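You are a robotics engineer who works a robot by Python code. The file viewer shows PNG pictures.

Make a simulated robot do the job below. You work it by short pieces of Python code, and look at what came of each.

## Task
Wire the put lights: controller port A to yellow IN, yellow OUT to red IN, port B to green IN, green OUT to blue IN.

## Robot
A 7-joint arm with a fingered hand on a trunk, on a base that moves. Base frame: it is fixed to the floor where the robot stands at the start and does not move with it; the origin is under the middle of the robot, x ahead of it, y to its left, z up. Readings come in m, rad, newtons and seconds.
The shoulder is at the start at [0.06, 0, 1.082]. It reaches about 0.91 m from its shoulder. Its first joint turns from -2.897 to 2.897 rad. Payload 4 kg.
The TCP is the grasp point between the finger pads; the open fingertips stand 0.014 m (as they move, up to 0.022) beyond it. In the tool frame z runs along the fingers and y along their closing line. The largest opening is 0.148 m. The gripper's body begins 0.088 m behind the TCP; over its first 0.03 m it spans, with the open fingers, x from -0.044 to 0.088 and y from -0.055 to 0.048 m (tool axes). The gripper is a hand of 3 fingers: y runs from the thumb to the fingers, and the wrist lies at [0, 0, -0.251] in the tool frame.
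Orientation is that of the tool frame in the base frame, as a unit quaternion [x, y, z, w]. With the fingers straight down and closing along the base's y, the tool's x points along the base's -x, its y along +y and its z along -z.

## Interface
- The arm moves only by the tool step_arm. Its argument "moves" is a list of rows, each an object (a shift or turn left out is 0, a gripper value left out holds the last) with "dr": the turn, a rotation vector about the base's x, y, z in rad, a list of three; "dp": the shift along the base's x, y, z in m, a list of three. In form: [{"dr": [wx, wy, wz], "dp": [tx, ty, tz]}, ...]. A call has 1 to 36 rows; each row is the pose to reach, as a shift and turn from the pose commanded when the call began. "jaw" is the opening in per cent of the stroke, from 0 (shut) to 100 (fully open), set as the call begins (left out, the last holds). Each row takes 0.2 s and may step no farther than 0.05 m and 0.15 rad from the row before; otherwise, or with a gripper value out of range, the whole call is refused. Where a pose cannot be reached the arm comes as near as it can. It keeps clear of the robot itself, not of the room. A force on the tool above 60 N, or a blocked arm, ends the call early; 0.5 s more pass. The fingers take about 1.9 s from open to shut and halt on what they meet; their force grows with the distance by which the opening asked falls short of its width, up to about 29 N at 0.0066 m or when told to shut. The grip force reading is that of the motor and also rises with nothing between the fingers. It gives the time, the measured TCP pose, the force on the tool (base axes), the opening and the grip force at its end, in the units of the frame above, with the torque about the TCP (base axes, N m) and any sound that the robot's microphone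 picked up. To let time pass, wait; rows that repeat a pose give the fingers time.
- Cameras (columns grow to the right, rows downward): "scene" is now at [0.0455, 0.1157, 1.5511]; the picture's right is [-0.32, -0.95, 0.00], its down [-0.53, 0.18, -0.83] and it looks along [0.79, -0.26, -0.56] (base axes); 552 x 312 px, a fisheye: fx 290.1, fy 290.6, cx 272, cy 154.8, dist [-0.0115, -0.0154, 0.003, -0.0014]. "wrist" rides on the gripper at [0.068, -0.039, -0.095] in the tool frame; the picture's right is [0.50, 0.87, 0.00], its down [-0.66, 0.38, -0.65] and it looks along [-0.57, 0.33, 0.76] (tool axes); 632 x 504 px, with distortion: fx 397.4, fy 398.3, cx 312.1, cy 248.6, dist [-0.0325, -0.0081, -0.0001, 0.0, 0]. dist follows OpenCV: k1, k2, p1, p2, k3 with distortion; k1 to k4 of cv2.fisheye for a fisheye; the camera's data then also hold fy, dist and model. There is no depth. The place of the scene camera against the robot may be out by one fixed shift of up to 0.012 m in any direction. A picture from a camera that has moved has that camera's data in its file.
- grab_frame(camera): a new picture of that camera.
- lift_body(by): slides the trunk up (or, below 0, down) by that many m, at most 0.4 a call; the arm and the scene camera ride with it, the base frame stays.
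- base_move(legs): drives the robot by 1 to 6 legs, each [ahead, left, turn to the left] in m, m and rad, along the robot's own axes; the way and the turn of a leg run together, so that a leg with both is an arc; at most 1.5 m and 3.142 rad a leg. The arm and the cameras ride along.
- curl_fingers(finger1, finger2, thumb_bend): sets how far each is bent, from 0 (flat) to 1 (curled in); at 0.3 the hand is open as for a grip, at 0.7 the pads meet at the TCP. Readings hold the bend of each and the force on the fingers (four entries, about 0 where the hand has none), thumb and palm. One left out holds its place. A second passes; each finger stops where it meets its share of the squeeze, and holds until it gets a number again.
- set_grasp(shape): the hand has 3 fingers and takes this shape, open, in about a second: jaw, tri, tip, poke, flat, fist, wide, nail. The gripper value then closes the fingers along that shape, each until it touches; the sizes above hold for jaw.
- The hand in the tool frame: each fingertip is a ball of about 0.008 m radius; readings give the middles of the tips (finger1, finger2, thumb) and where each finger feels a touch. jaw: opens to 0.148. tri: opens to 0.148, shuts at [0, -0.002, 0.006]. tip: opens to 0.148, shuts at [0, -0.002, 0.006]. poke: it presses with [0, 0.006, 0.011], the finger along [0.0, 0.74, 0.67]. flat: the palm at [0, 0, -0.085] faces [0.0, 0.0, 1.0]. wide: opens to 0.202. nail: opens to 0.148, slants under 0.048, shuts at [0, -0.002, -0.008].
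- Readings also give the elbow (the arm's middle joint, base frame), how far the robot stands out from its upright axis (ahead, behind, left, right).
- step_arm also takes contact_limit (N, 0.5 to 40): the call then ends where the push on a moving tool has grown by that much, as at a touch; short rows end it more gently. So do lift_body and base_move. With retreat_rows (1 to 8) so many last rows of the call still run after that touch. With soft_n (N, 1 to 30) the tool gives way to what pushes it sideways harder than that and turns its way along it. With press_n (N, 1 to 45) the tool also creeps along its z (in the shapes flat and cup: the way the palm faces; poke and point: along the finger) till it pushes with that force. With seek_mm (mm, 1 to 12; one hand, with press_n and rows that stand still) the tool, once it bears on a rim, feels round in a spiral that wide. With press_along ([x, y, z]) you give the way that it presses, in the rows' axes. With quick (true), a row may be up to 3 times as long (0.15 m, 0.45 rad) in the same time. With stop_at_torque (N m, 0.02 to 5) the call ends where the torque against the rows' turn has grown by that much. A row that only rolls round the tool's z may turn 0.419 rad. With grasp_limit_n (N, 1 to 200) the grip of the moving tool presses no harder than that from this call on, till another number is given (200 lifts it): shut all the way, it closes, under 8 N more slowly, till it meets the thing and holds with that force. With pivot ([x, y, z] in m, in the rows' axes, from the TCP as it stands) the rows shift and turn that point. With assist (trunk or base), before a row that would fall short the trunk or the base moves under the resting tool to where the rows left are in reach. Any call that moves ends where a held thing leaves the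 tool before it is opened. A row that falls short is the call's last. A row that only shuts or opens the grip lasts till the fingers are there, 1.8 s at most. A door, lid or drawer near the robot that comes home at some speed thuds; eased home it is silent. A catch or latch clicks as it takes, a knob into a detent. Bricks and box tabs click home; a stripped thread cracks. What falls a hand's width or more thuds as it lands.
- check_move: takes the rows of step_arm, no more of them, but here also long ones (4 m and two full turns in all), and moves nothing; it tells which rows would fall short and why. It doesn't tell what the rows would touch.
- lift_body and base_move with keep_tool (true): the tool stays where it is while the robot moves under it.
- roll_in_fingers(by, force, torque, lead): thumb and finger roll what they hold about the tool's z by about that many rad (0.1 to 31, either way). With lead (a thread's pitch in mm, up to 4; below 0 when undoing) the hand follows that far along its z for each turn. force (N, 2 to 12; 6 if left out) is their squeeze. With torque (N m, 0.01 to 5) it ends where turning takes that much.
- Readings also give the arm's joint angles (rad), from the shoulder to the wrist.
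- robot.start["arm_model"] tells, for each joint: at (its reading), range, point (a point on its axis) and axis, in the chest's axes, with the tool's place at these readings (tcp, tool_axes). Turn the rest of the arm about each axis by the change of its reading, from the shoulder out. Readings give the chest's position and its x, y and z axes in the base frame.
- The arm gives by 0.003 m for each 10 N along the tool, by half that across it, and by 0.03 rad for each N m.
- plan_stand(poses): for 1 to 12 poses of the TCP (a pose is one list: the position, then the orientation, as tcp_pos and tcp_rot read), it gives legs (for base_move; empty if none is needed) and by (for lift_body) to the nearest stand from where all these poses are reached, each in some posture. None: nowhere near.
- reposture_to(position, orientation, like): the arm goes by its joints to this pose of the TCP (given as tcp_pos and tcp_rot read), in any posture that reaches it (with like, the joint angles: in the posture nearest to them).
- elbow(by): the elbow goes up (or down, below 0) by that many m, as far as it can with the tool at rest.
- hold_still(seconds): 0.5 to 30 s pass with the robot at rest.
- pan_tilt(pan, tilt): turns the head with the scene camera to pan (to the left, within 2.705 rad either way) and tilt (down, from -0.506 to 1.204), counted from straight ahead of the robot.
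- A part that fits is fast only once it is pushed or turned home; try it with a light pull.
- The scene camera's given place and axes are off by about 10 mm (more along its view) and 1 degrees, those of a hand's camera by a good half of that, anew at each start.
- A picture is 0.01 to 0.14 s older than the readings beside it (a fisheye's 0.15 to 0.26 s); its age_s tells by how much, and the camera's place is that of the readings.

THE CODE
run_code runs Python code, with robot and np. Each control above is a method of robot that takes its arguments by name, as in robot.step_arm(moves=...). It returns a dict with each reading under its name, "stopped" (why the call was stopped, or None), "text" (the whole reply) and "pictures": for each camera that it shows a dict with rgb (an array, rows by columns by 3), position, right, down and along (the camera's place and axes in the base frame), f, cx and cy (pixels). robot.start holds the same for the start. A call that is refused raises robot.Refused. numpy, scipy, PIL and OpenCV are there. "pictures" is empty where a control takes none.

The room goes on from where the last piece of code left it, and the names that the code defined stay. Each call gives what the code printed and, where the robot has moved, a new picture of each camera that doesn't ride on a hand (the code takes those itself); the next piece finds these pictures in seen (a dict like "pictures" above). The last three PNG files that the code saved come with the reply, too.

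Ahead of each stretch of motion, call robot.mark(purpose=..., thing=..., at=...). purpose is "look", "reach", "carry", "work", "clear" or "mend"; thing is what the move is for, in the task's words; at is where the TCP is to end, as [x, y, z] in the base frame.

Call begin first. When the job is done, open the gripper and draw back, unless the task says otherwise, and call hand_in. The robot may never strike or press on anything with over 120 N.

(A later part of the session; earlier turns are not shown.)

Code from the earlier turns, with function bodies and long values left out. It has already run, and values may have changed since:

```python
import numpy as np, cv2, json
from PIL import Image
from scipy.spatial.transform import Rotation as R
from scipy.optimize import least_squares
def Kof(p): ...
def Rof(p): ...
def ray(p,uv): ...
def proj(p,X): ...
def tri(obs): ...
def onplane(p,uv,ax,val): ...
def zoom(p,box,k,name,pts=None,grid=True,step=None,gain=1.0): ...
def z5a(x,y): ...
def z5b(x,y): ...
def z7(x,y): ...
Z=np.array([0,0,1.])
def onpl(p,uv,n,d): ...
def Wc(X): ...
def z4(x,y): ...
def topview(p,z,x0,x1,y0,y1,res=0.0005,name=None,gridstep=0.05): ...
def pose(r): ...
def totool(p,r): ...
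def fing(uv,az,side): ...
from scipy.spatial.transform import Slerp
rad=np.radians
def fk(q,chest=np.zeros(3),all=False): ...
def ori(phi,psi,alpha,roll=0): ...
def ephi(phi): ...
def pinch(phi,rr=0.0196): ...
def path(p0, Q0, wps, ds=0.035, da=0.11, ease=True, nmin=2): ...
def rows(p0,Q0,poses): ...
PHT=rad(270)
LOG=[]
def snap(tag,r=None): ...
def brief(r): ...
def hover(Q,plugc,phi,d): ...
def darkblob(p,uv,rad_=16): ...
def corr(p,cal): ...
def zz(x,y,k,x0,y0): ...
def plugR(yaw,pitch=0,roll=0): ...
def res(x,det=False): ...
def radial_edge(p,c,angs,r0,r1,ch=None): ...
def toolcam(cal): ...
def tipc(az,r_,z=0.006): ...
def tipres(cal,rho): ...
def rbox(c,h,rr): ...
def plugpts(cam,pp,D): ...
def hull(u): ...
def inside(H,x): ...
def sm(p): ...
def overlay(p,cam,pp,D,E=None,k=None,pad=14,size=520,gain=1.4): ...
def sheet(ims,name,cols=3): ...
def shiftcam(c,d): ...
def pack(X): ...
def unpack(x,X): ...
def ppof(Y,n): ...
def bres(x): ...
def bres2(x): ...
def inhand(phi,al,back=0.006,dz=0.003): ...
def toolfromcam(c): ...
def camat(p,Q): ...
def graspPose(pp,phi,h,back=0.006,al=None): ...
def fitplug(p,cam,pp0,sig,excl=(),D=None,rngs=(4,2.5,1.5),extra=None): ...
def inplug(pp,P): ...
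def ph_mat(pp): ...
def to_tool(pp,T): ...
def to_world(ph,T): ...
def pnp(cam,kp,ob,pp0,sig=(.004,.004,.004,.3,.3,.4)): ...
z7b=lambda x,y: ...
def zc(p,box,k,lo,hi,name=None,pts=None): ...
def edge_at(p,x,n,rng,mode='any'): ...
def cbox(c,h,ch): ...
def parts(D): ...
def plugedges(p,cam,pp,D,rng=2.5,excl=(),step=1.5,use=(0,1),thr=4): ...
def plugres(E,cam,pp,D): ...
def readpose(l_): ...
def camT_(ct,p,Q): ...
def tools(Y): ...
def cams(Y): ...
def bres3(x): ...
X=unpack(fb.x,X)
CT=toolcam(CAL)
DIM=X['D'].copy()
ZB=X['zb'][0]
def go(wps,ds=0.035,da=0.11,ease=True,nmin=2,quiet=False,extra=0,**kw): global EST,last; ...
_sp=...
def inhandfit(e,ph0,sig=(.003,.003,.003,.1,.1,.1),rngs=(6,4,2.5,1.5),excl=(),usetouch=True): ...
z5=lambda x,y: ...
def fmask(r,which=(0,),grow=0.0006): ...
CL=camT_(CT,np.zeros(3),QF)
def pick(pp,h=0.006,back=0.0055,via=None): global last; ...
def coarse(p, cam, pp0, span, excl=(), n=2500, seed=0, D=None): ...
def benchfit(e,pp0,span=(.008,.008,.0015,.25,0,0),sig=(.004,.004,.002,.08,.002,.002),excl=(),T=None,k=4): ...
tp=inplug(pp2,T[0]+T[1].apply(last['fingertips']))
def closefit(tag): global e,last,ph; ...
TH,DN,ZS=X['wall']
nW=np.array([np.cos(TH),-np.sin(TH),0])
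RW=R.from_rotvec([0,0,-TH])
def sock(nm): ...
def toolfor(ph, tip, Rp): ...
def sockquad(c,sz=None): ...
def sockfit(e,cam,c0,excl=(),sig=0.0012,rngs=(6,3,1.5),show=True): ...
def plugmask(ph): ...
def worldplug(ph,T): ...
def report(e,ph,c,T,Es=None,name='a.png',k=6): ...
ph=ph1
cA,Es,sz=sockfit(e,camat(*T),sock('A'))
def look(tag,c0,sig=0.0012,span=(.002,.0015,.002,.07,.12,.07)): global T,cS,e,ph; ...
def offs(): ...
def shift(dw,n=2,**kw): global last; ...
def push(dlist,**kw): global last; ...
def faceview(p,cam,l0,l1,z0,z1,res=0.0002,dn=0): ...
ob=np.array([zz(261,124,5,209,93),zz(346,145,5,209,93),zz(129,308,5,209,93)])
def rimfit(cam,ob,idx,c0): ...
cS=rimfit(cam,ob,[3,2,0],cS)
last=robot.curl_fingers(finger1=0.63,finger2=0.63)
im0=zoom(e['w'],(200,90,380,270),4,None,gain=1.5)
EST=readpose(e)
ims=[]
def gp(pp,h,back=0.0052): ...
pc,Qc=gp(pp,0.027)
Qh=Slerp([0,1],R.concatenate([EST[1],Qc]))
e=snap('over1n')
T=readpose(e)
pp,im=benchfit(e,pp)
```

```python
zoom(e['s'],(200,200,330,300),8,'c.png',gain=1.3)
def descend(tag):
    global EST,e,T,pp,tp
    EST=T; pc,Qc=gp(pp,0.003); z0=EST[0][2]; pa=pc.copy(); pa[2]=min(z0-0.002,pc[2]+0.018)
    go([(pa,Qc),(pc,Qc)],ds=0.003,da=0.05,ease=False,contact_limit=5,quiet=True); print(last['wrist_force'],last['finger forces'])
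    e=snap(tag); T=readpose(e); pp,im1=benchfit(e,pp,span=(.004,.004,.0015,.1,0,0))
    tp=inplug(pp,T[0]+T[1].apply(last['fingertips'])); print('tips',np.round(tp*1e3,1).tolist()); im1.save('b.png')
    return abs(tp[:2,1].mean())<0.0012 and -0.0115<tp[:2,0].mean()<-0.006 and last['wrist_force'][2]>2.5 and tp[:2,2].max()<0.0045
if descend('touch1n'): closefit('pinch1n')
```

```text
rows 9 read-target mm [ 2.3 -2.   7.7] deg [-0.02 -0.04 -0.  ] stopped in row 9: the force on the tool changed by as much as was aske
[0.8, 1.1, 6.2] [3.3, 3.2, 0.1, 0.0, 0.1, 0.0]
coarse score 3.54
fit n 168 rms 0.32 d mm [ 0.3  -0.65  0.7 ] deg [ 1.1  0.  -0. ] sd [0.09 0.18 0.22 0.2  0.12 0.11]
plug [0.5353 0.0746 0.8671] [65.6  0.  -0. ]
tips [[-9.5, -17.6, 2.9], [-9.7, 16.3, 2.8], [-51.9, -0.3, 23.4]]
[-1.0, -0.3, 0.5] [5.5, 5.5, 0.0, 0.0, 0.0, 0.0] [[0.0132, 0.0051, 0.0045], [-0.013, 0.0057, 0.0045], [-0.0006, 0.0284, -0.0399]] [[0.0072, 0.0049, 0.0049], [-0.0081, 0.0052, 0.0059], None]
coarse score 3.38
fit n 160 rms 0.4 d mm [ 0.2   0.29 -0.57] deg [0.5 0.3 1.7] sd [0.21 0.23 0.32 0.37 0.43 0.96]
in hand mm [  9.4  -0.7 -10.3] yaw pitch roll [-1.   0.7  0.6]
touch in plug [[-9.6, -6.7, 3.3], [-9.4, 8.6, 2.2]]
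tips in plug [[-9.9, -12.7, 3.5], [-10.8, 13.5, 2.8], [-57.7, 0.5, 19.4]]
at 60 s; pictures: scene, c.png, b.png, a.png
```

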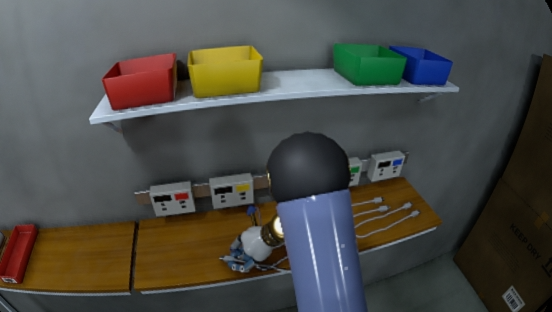

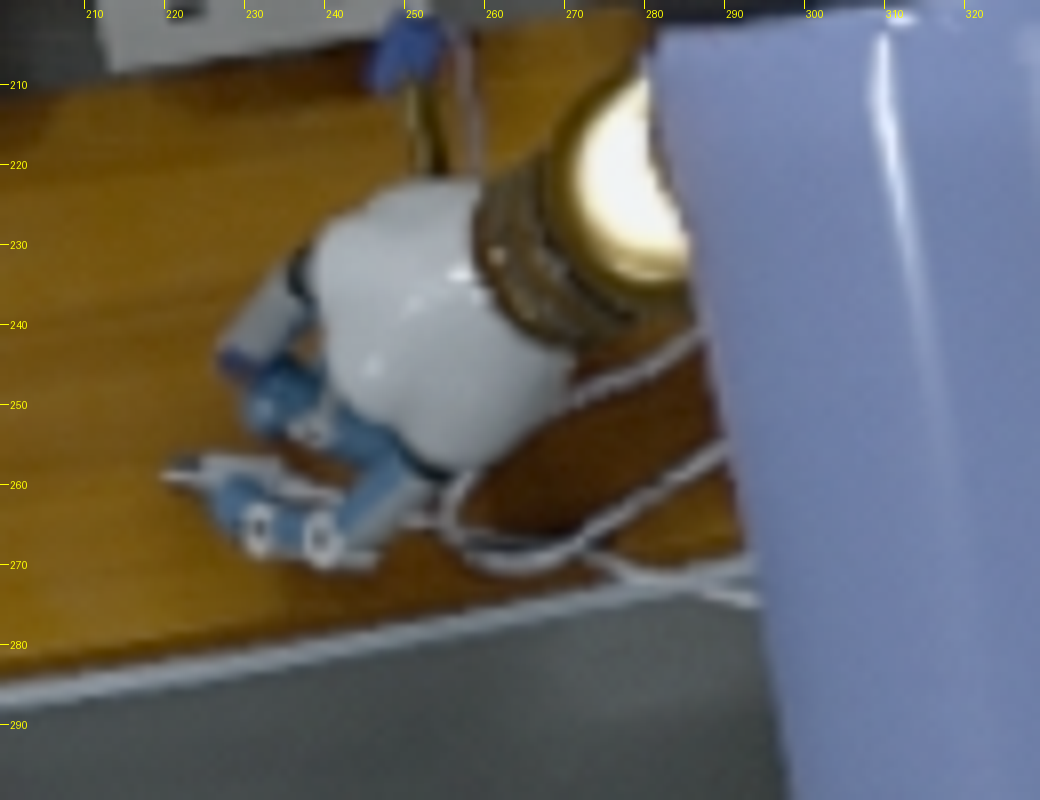

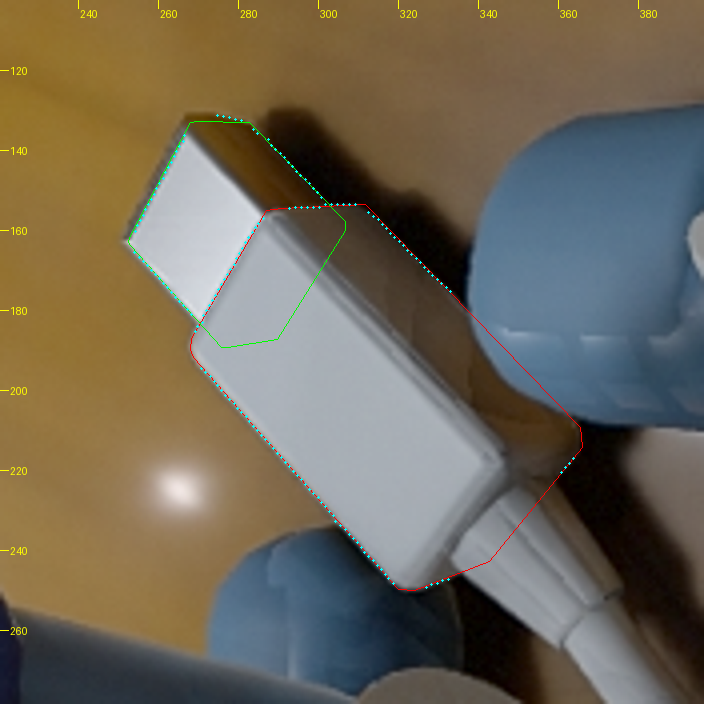

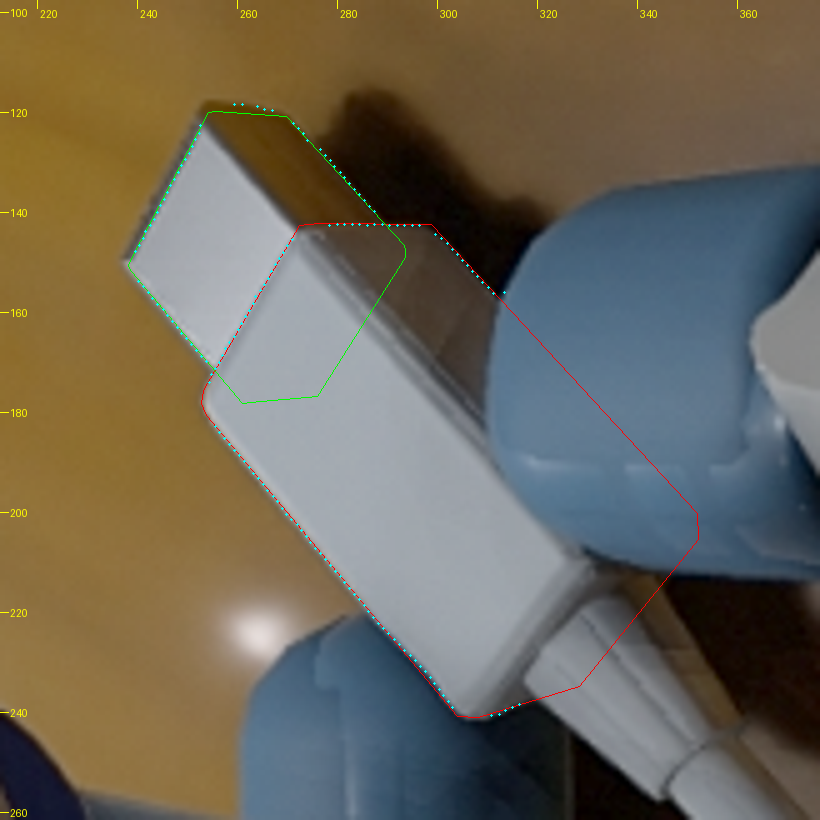

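```python
last=robot.curl_fingers(finger1=0.85,finger2=0.85); print(last['wrist_force'],last['finger forces'],last['fingertips'],last.get('touch')); e=snap('firm1n')
ph=coarse(e['w'],CL,ph,(.004,.002,.004,.12,.15,.12),fmask(last)); ph,im=inhandfit(e,ph,rngs=(2.5,2,1.5)); im.save('c.png')
```

```text
[-1.0, -0.5, -0.4] [11.4, 11.4, 0.0, 0.1, 0.0, 0.0] [[0.0131, 0.0002, 0.0023], [-0.0128, 0.0011, 0.0045], [-0.0006, 0.0284, -0.0399]] [[0.0068, -0.0006, 0.0033], [-0.0081, 0.0016, 0.0026], None]
coarse score 3.53
fit n 164 rms 0.47 d mm [-0.7  -0.67  1.04] deg [ 1.7  2.2 -0.1] sd [0.19 0.2  0.27 0.35 0.4  0.92]
in hand mm [11.9 -0.2 -5.7] yaw pitch roll [-0.5 -2.9 -0.2]
touch in plug [[-9.0, -6.7, 4.1], [-11.2, 8.2, 3.3]]
tips in plug [[-10.2, -13.0, 4.3], [-9.7, 12.9, 2.2], [-59.1, 0.2, 18.5]]
at 61 s; pictures: scene, c.png
```

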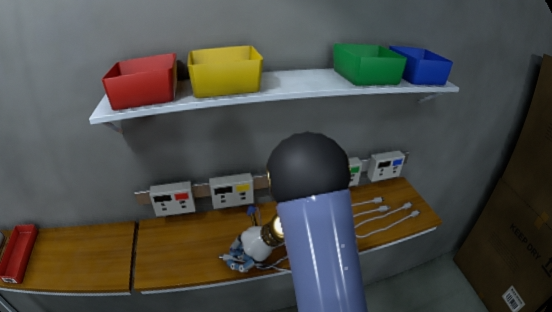

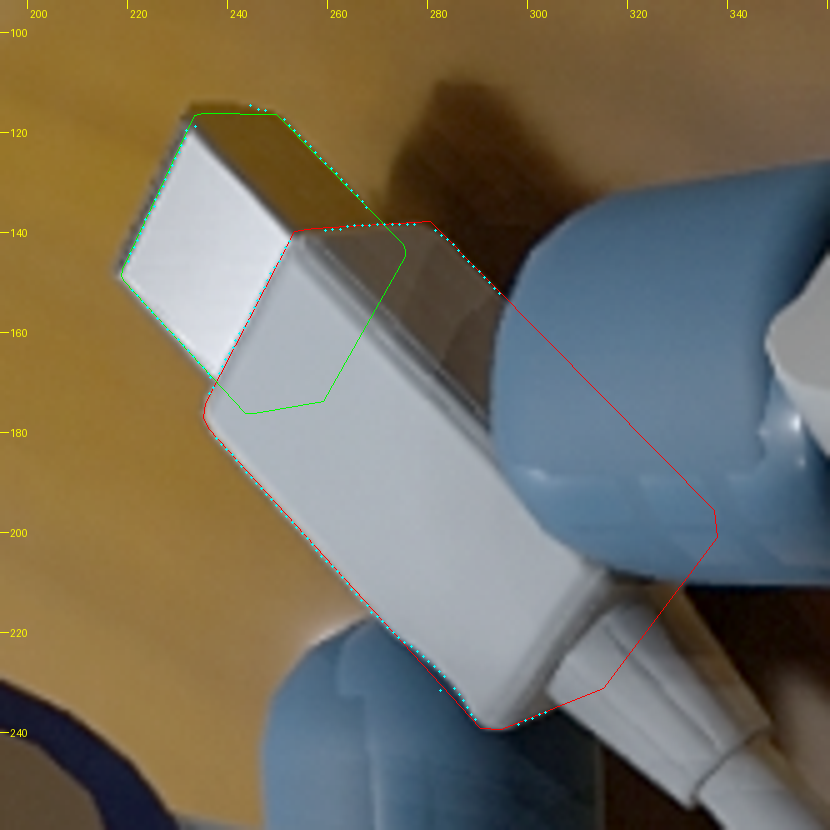

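```python
_pe=plugedges
def plugedges(p,cam,pp,D,rng=2.5,excl=(),step=1.5,use=(0,1),thr=4):
    E=_pe(p,cam,pp,D,rng,excl,step,use,thr)
    if not NOTIP or len(E)==0: return E
    P=parts(D)[1]; a=P[E[:,3].astype(int)];b=P[E[:,4].astype(int)]
    return E[(E[:,0]==0)|(np.abs(a[:,0]-b[:,0])>0.005)]
NOTIP=True
tags={l['tag']:i for i,l in enumerate(LOG)}
import io,contextlib
ph_keep=ph.copy()
for t in ('preA','nearA','mouthA','inA1','mouthA2','inA2'):
    l_=LOG[tags[t]]; T_=readpose(l_); p0=np.r_[0.009,-0.0014,-0.0098,rad(-5.5),rad(-8.5),rad(12)]
    with contextlib.redirect_stdout(io.StringIO()) as fo_:
        p1,im=inhandfit(l_,p0,rngs=(4,2.5,2,1.5))
        if t=='inA2': c=rimfit(camat(*T_),ob,[3,2,0],cA)
        else: c,_,_=sockfit(l_,camat(*T_),cA,excl=plugmask(p1))
    tip,Rp=worldplug(p1,T_); print(t,np.round(RW.inv().apply(tip-c)*1e3,2),np.round(np.degrees((RW.inv()*Rp).as_euler('ZYX')),1),'sock',np.round(RW.inv().apply(c-cA)*1e3,1),fo_.getvalue().split('\n')[0][:18],fo_.getvalue().split('\n')[2])
zc(e['w'],(205,100,290,185),12,10,230,'a.png')
```

```text
preA [-25.68   2.8    2.62] [-0.4 -3.5  1.7] sock [ 0.1  0.  -0.1] fit n 145 rms 0.22 touch in plug [[-8.8, -7.3, 2.6], [-9.3, 7.9, 2.5]]
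nearA [-4.24 -2.1   0.2 ] [0.3 0.4 1.2] sock [0.4 0.3 0.4] fit n 146 rms 0.24 touch in plug [[-8.8, -7.6, 2.8], [-8.6, 7.7, 2.8]]
mouthA [-2.06  0.35 -1.82] [-0.1 -0.3  1.5] sock [0.5 1.1 0.5] fit n 147 rms 0.27 touch in plug [[-8.6, -7.2, 3.7], [-8.9, 7.7, 2.4]]
inA1 [-1.99 -0.24 -2.12] [-0.4  1.3  1.6] sock [0.1 0.8 0.4] fit n 144 rms 0.22 touch in plug [[-9.3, -7.5, 4.4], [-8.2, 7.3, 1.9]]
mouthA2 [-4.52  0.44  1.41] [0.5 1.8 0.9] sock [-0.1  0.4 -0.4] fit n 146 rms 0.17 touch in plug [[-9.4, -7.6, 2.6], [-8.9, 7.5, 1.9]]
inA2 [ 1.57 -0.81  1.9 ] [-0.9 -0.3  2.5] sock [0.5 0.8 0.2] fit n 148 rms 0.33 touch in plug [[-8.6, -7.6, 3.6], [-8.5, 6.3, 1.6]]
at 61 s; pictures: a.png
```

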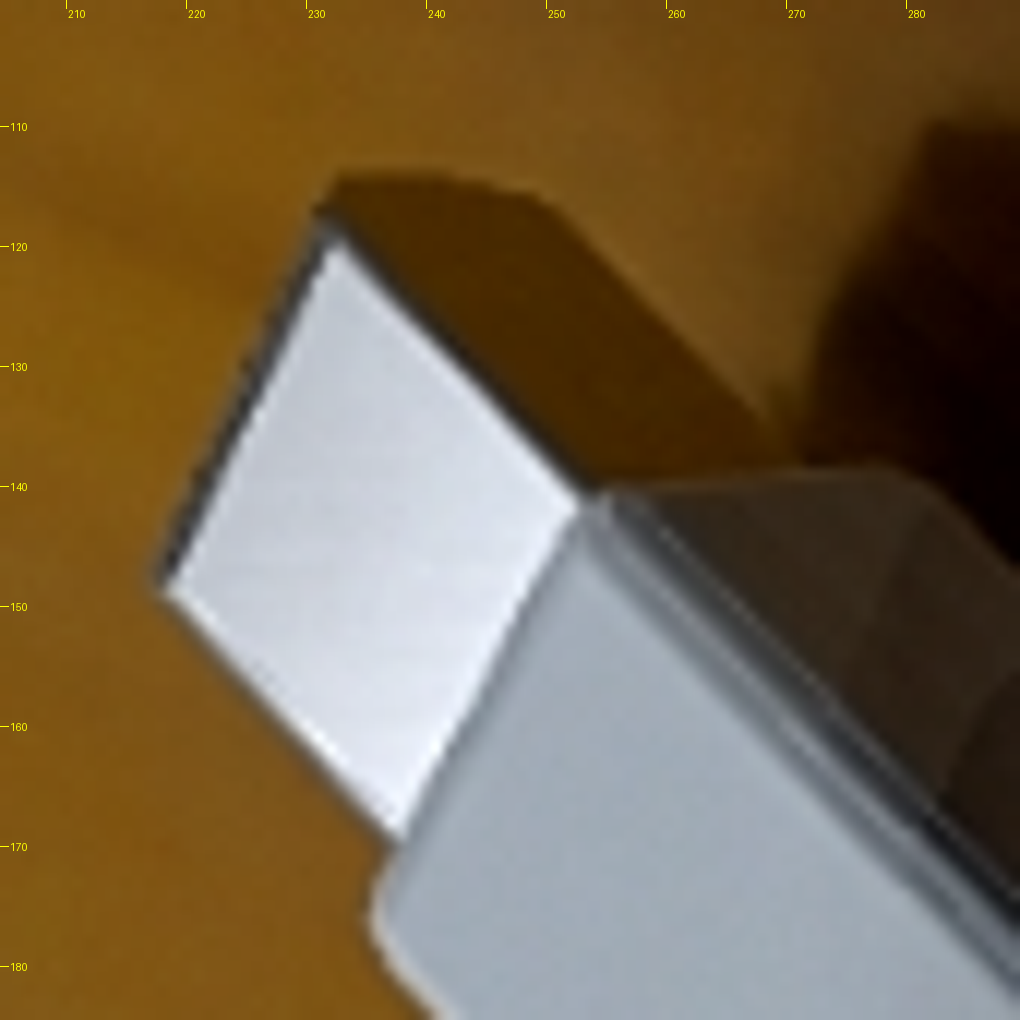

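```python
BIAS=np.array([0,-0.00055,0.0014])
ph,im=inhandfit(e,ph_keep,rngs=(2.5,2,1.5))
EST=readpose(e)
def carry(nm,mids,dist=0.014,ds=0.022,da=0.09,dpitch=rad(3),check=True):
    global EST
    p2=ph.copy(); p2[4]-=dpitch
    pt,Qt=toolfor(p2,sock(nm)-nW*dist+RW.apply(BIAS),RW); Qh=Slerp([0,1],R.concatenate([EST[1],Qt]))
    wps=[(np.array(p,float),Qh(u)) for p,u in mids(pt)]+[(pt,Qt)]
    t=robot.check_move(moves=rows(*EST,path(*EST,wps+[(pt+nW*0.035,Qt)],ds=ds*1.5,da=da*1.5)))['text'].split('\n')[0]; print(t)
    if 'every row is in reach' not in t: return False
    robot.mark(purpose='carry',thing='cable plug to '+LABEL[nm],at=[float(v) for v in pt])
    go(wps,ds=ds,da=da,quiet=True); print(last['wrist_force'],last['finger forces'],last['joint angles']); return True
LABEL={'A':'controller port A','B':'controller port B','yIN':'yellow IN','yOUT':'yellow OUT','rIN':'red IN','gIN':'green IN','gOUT':'green OUT','bIN':'blue IN'}
carry('yIN',lambda pt:[(EST[0]+[0.004,0.003,0.03],0.06),((EST[0]+pt)/2+[0,0,0.025],0.55),(pt-nW*0.015,0.97)])
look('preYin',sock('yIN'),span=(.003,.002,.003,.12,.2,.12)); zoom(e['w'],(0,0,632,504),2,'c.png',step=50,gain=1.3)
```

```text
fit n 142 rms 0.4 d mm [ 0.2   0.25 -0.38] deg [-1.3 -2.2 -0.1] sd [0.18 0.19 0.26 0.66 0.95 1.16]
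in hand mm [12.1  0.1 -6.1] yaw pitch roll [-1.8 -5.1 -0.3]
touch in plug [[-8.8, -7.2, 4.8], [-11.4, 7.6, 4.1]]
tips in plug [[-9.8, -13.5, 5.1], [-10.0, 12.4, 3.0], [-58.4, -1.5, 21.1]]
every row is in reach
rows 18 read-target mm [ 0.1 -1.  -1.1] deg [ 0.14 -0.14 -0.06] 
[0.4, -0.5, 0.2] [11.4, 11.4, 0.0, 0.0, 0.0, 0.0] [-0.684, 0.606, -0.71, 1.871, 1.066, 0.304, 2.407]
coarse score 3.34
fit n 148 rms 0.5 d mm [ 0.18  0.2  -0.25] deg [-0.1  0.1  1.1] sd [0.19 0.21 0.28 0.76 1.12 1.36]
in hand mm [12.   0.5 -6.2] yaw pitch roll [ -0.6 -10.3   0.9]
touch in plug [[-9.0, -7.0, 4.9], [-9.4, 7.9, 4.1]]
tips in plug [[-9.5, -13.6, 6.3], [-9.3, 12.3, 3.6], [-56.9, -1.1, 28.0]]
socket n [16 33 17 34] rms 0.13 shift n,l,z mm [ 0.46 -0.3   0.03] size [12.96  9.02]
tip-socket n,l,z mm [-14.12  -0.05   1.65] yaw pitch roll [ 1.1 -2.4  1.5]
at 65 s; pictures: scene, b.png, a.png, c.png
```

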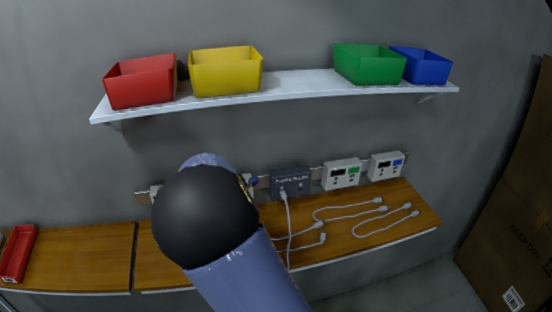

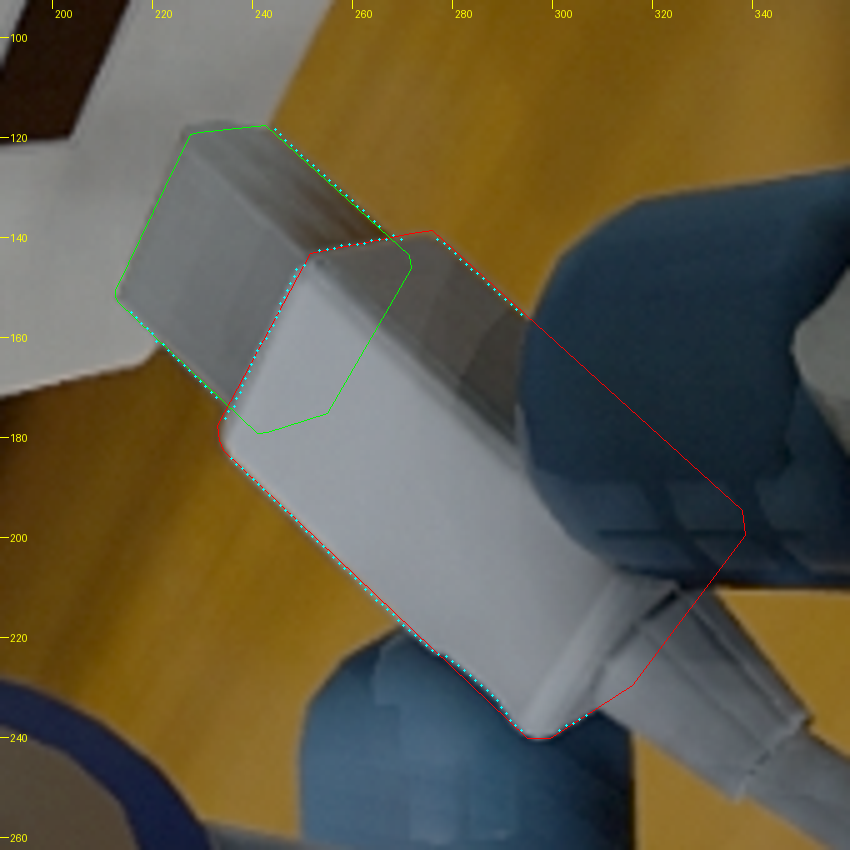

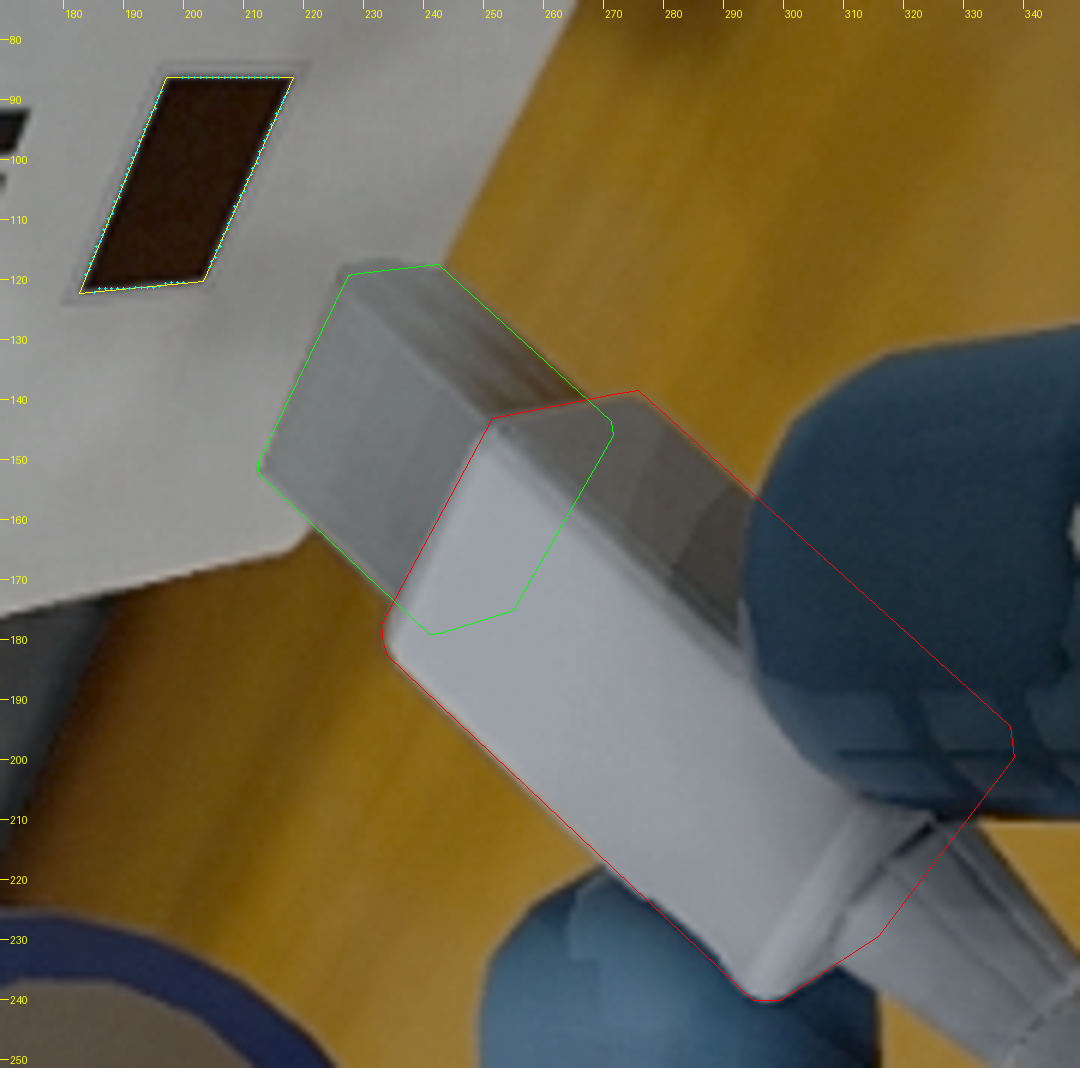

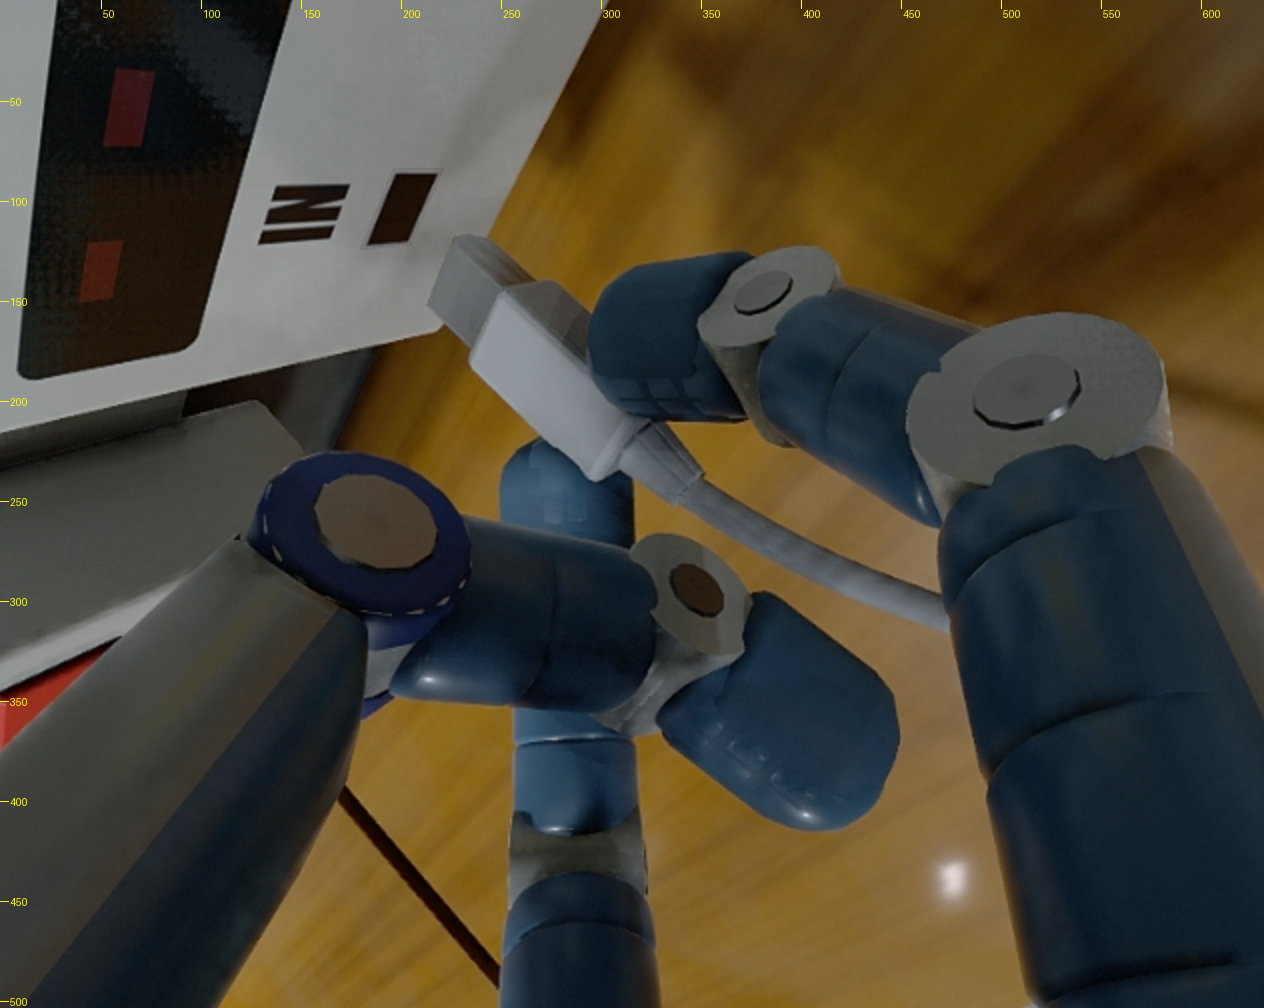

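```python
_fm=fmask
def fmask(r,which=(0,),grow=0.0006):
    out=_fm(r,which,grow); tc=r.get('touch')
    if tc and tc[1] and abs(tc[1][0])<0.011:
        out.append(hull(proj(CT,np.array(r['fingertips'][1])*0.3+np.array(tc[1])*0.7+_sp*0.0058)))
    return out
ph,im=inhandfit(e,ph,rngs=(2,1.5)); report(e,ph,cS,T)
def toward(n,ds=0.006,rot=True,**kw):
    global EST
    EST=T; pt,Qt=toolfor(ph,cS+RW.apply(BIAS+[n,0,0]),RW)
    if (Qt*T[1].inv()).magnitude()<rad(2.5) or not rot:
        Qt=T[1]; pt=T[0]+RW.apply(BIAS+[n,0,0]-offs())
    go([(pt,Qt)],ds=ds,da=0.04,quiet=True,**kw)
toward(-0.0045); look('mouthYin',cS)
```

```text
fit n 125 rms 0.31 d mm [-0.14 -0.04  0.27] deg [ 0.2  1.2 -0.5] sd [0.23 0.24 0.32 0.78 1.18 1.34]
in hand mm [11.8  0.4 -5.9] yaw pitch roll [-0.5 -9.   0.4]
touch in plug [[-9.1, -7.0, 4.4], [-9.4, 7.9, 3.7]]
tips in plug [[-9.5, -13.6, 5.7], [-9.3, 12.3, 3.3], [-57.4, -1.2, 26.4]]
tip-socket n,l,z mm [-14.21  -0.01   1.4 ] yaw pitch roll [ 1.3 -1.1  1. ]
rows 3 read-target mm [-0.9  1.9  0.3] deg [-0.02 -0.12  0.08] 
coarse score 2.66
fit n 118 rms 0.44 d mm [ 0.09  0.17 -0.24] deg [1.2 2.6 0.1] sd [0.23 0.22 0.3  0.76 1.22 1.48]
in hand mm [11.3  0.2 -5.5] yaw pitch roll [ 1.3 -6.3 -2.8]
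touch in plug [[-9.6, -7.2, 3.5], [-9.1, 7.3, 3.9]]
tips in plug [[-9.7, -13.3, 4.2], [-8.6, 12.7, 3.1], [-58.1, -0.4, 23.3]]
socket n [13 14 16 35] rms 0.26 shift n,l,z mm [-0.4  -0.07 -0.6 ] size [12.96  8.98]
tip-socket n,l,z mm [-5.18  1.73  1.48] yaw pitch roll [ 3.1  1.4 -1.9]
at 66 s; pictures: scene, b.png, a.png
```

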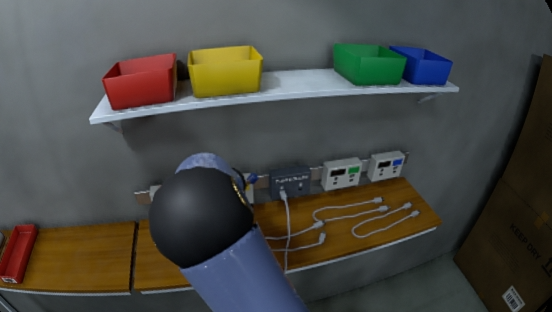

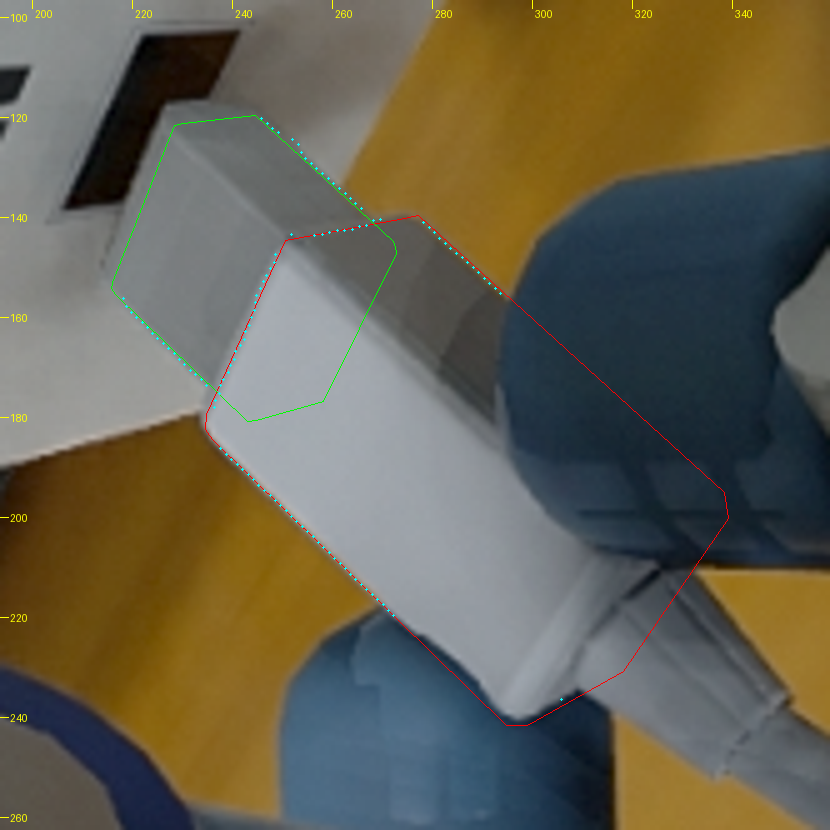

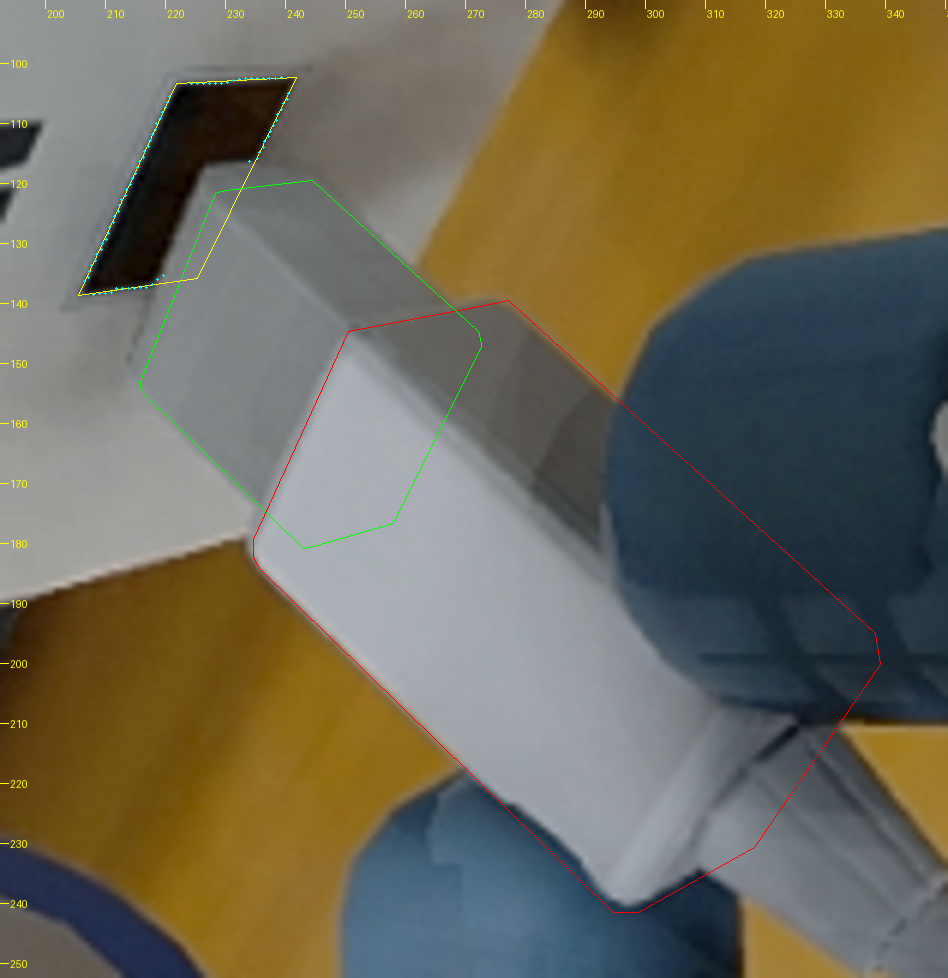

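```python
ph=np.r_[0.0118,0.0004,-0.0059,rad(-0.5),rad(-9),rad(0.4)]
cS,Es,sz=sockfit(e,camat(*T),sock('yIN'),excl=plugmask(ph)); report(e,ph,cS,T,Es,name='b.png')
def feed(nm,tag):
    global e,T
    o=(BIAS-offs())*1e3; gap=o[0]-2.0; print('correct',o)
    robot.mark(purpose='work',thing='cable plug into '+LABEL[nm],at=[float(v) for v in T[0]+nW*(o[0]*1e-3+0.012)])
    rows_=[(max(gap-2.0,0)*0.5,o[1]*0.7,o[2]*0.7),(max(gap-1.8,0),o[1],o[2])]+[(gap+d,o[1],o[2]) for d in (-0.6,0.8,2.2,3.6,5.0)]
    T0=T; push(rows_,contact_limit=3.5)
    e=snap(tag); T=readpose(e); print('advance',RW.inv().apply(T[0]-T0[0])*1e3,'gap was',gap,'offset',offs()*1e3); zoom(e['w'],(180,80,360,260),6,'a.png',gain=1.5)
feed('yIN','inYin1')
```

```text
socket n [10 13 16 35] rms 0.16 shift n,l,z mm [-0.05 -0.44 -0.41] size [12.99  8.99]
tip-socket n,l,z mm [-4.63  1.26  2.04] yaw pitch roll [ 1.3 -1.2  1. ]
correct [ 4.6323 -1.813  -0.6425]
F n,l,z [-3.4 -0.1  0.4] tq [ 0.04 -0.01  0.01] fing [11.7, 11.9] None {}
advance [ 5.7595 -2.5138  0.3497] gap was 2.632329017261041 offset [ 1.1279 -1.275   2.3908]
at 68 s; pictures: scene, b.png, a.png
```

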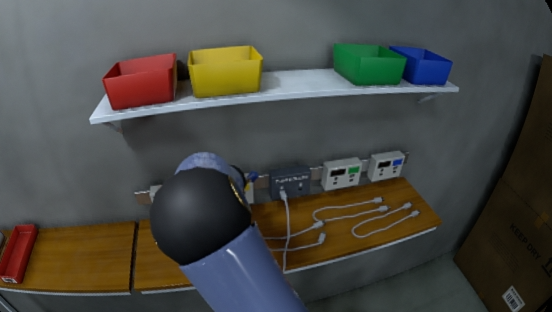

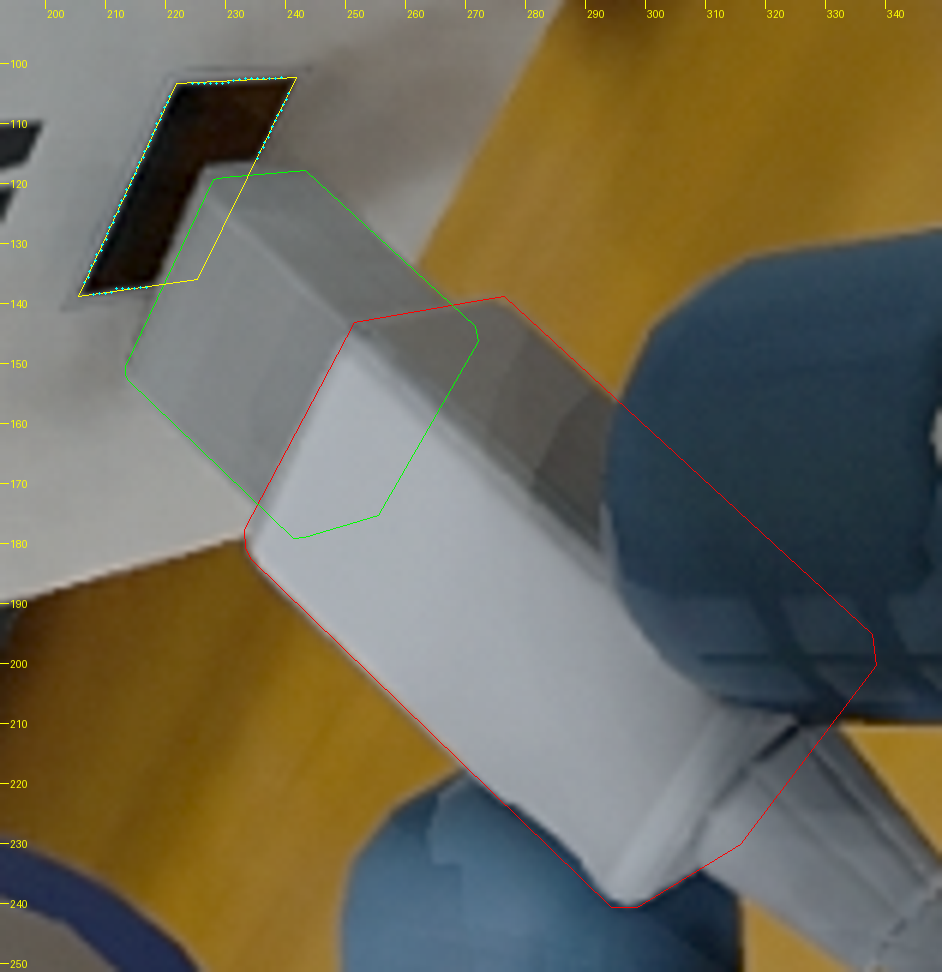

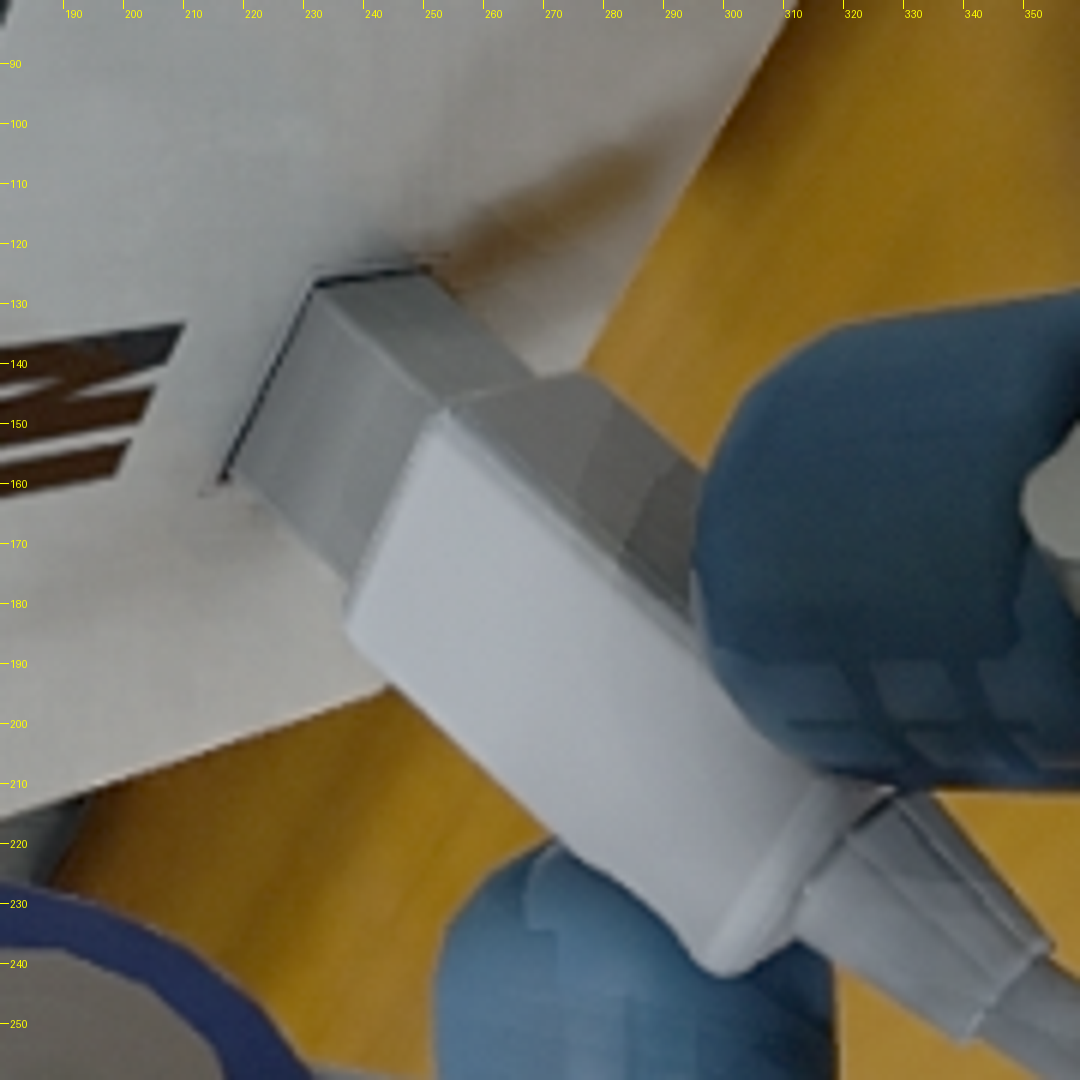

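```python
def home(tag,n=11,lim=11):
    global e,T
    push([(1.7*i,0,0) for i in range(1,n+1)],contact_limit=lim)
    e=snap(tag); T=readpose(e); zoom(e['w'],(180,80,360,260),6,'a.png',gain=1.5); print(T[0],last['finger forces'])
home('inYin2')
```

```text
F n,l,z [-5.5 -1.2  0.7] tq [0.03 0.01 0.02] fing [11.1, 11.3] stopped in row 10: the force on the tool changed by as much as was asked; the commanded pose now lies on the row's line, as far along as the tool got {}
[0.6715 0.0549 0.9505] [11.1, 11.3, 0.0, 0.0, 0.0, 0.0]
at 70 s; pictures: scene, a.png
```

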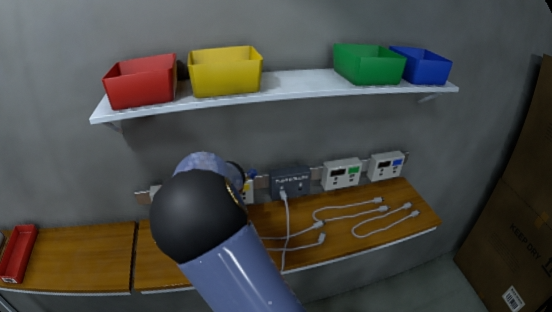

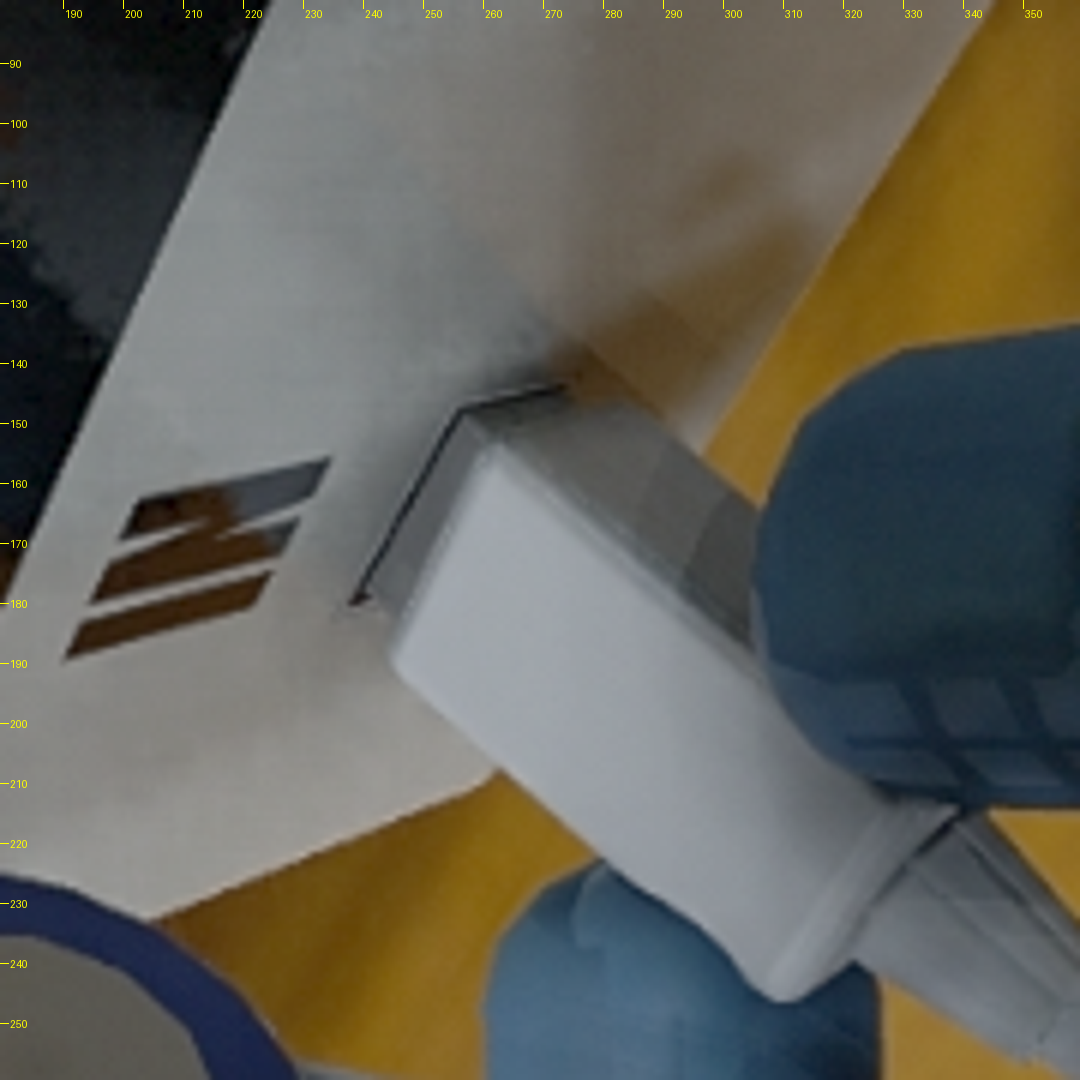

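```python
home('inYin3',n=7,lim=13)
```

```text
F n,l,z [-18.1  -1.2   4.1] tq [-0.02  0.13  0.01] fing [13.9, 13.9] None {'heard': 'snap'}
[0.6772 0.0553 0.9519] [13.9, 13.9, 0.0, 0.1, 0.1, 0.0]
at 72 s; pictures: scene, a.png
```

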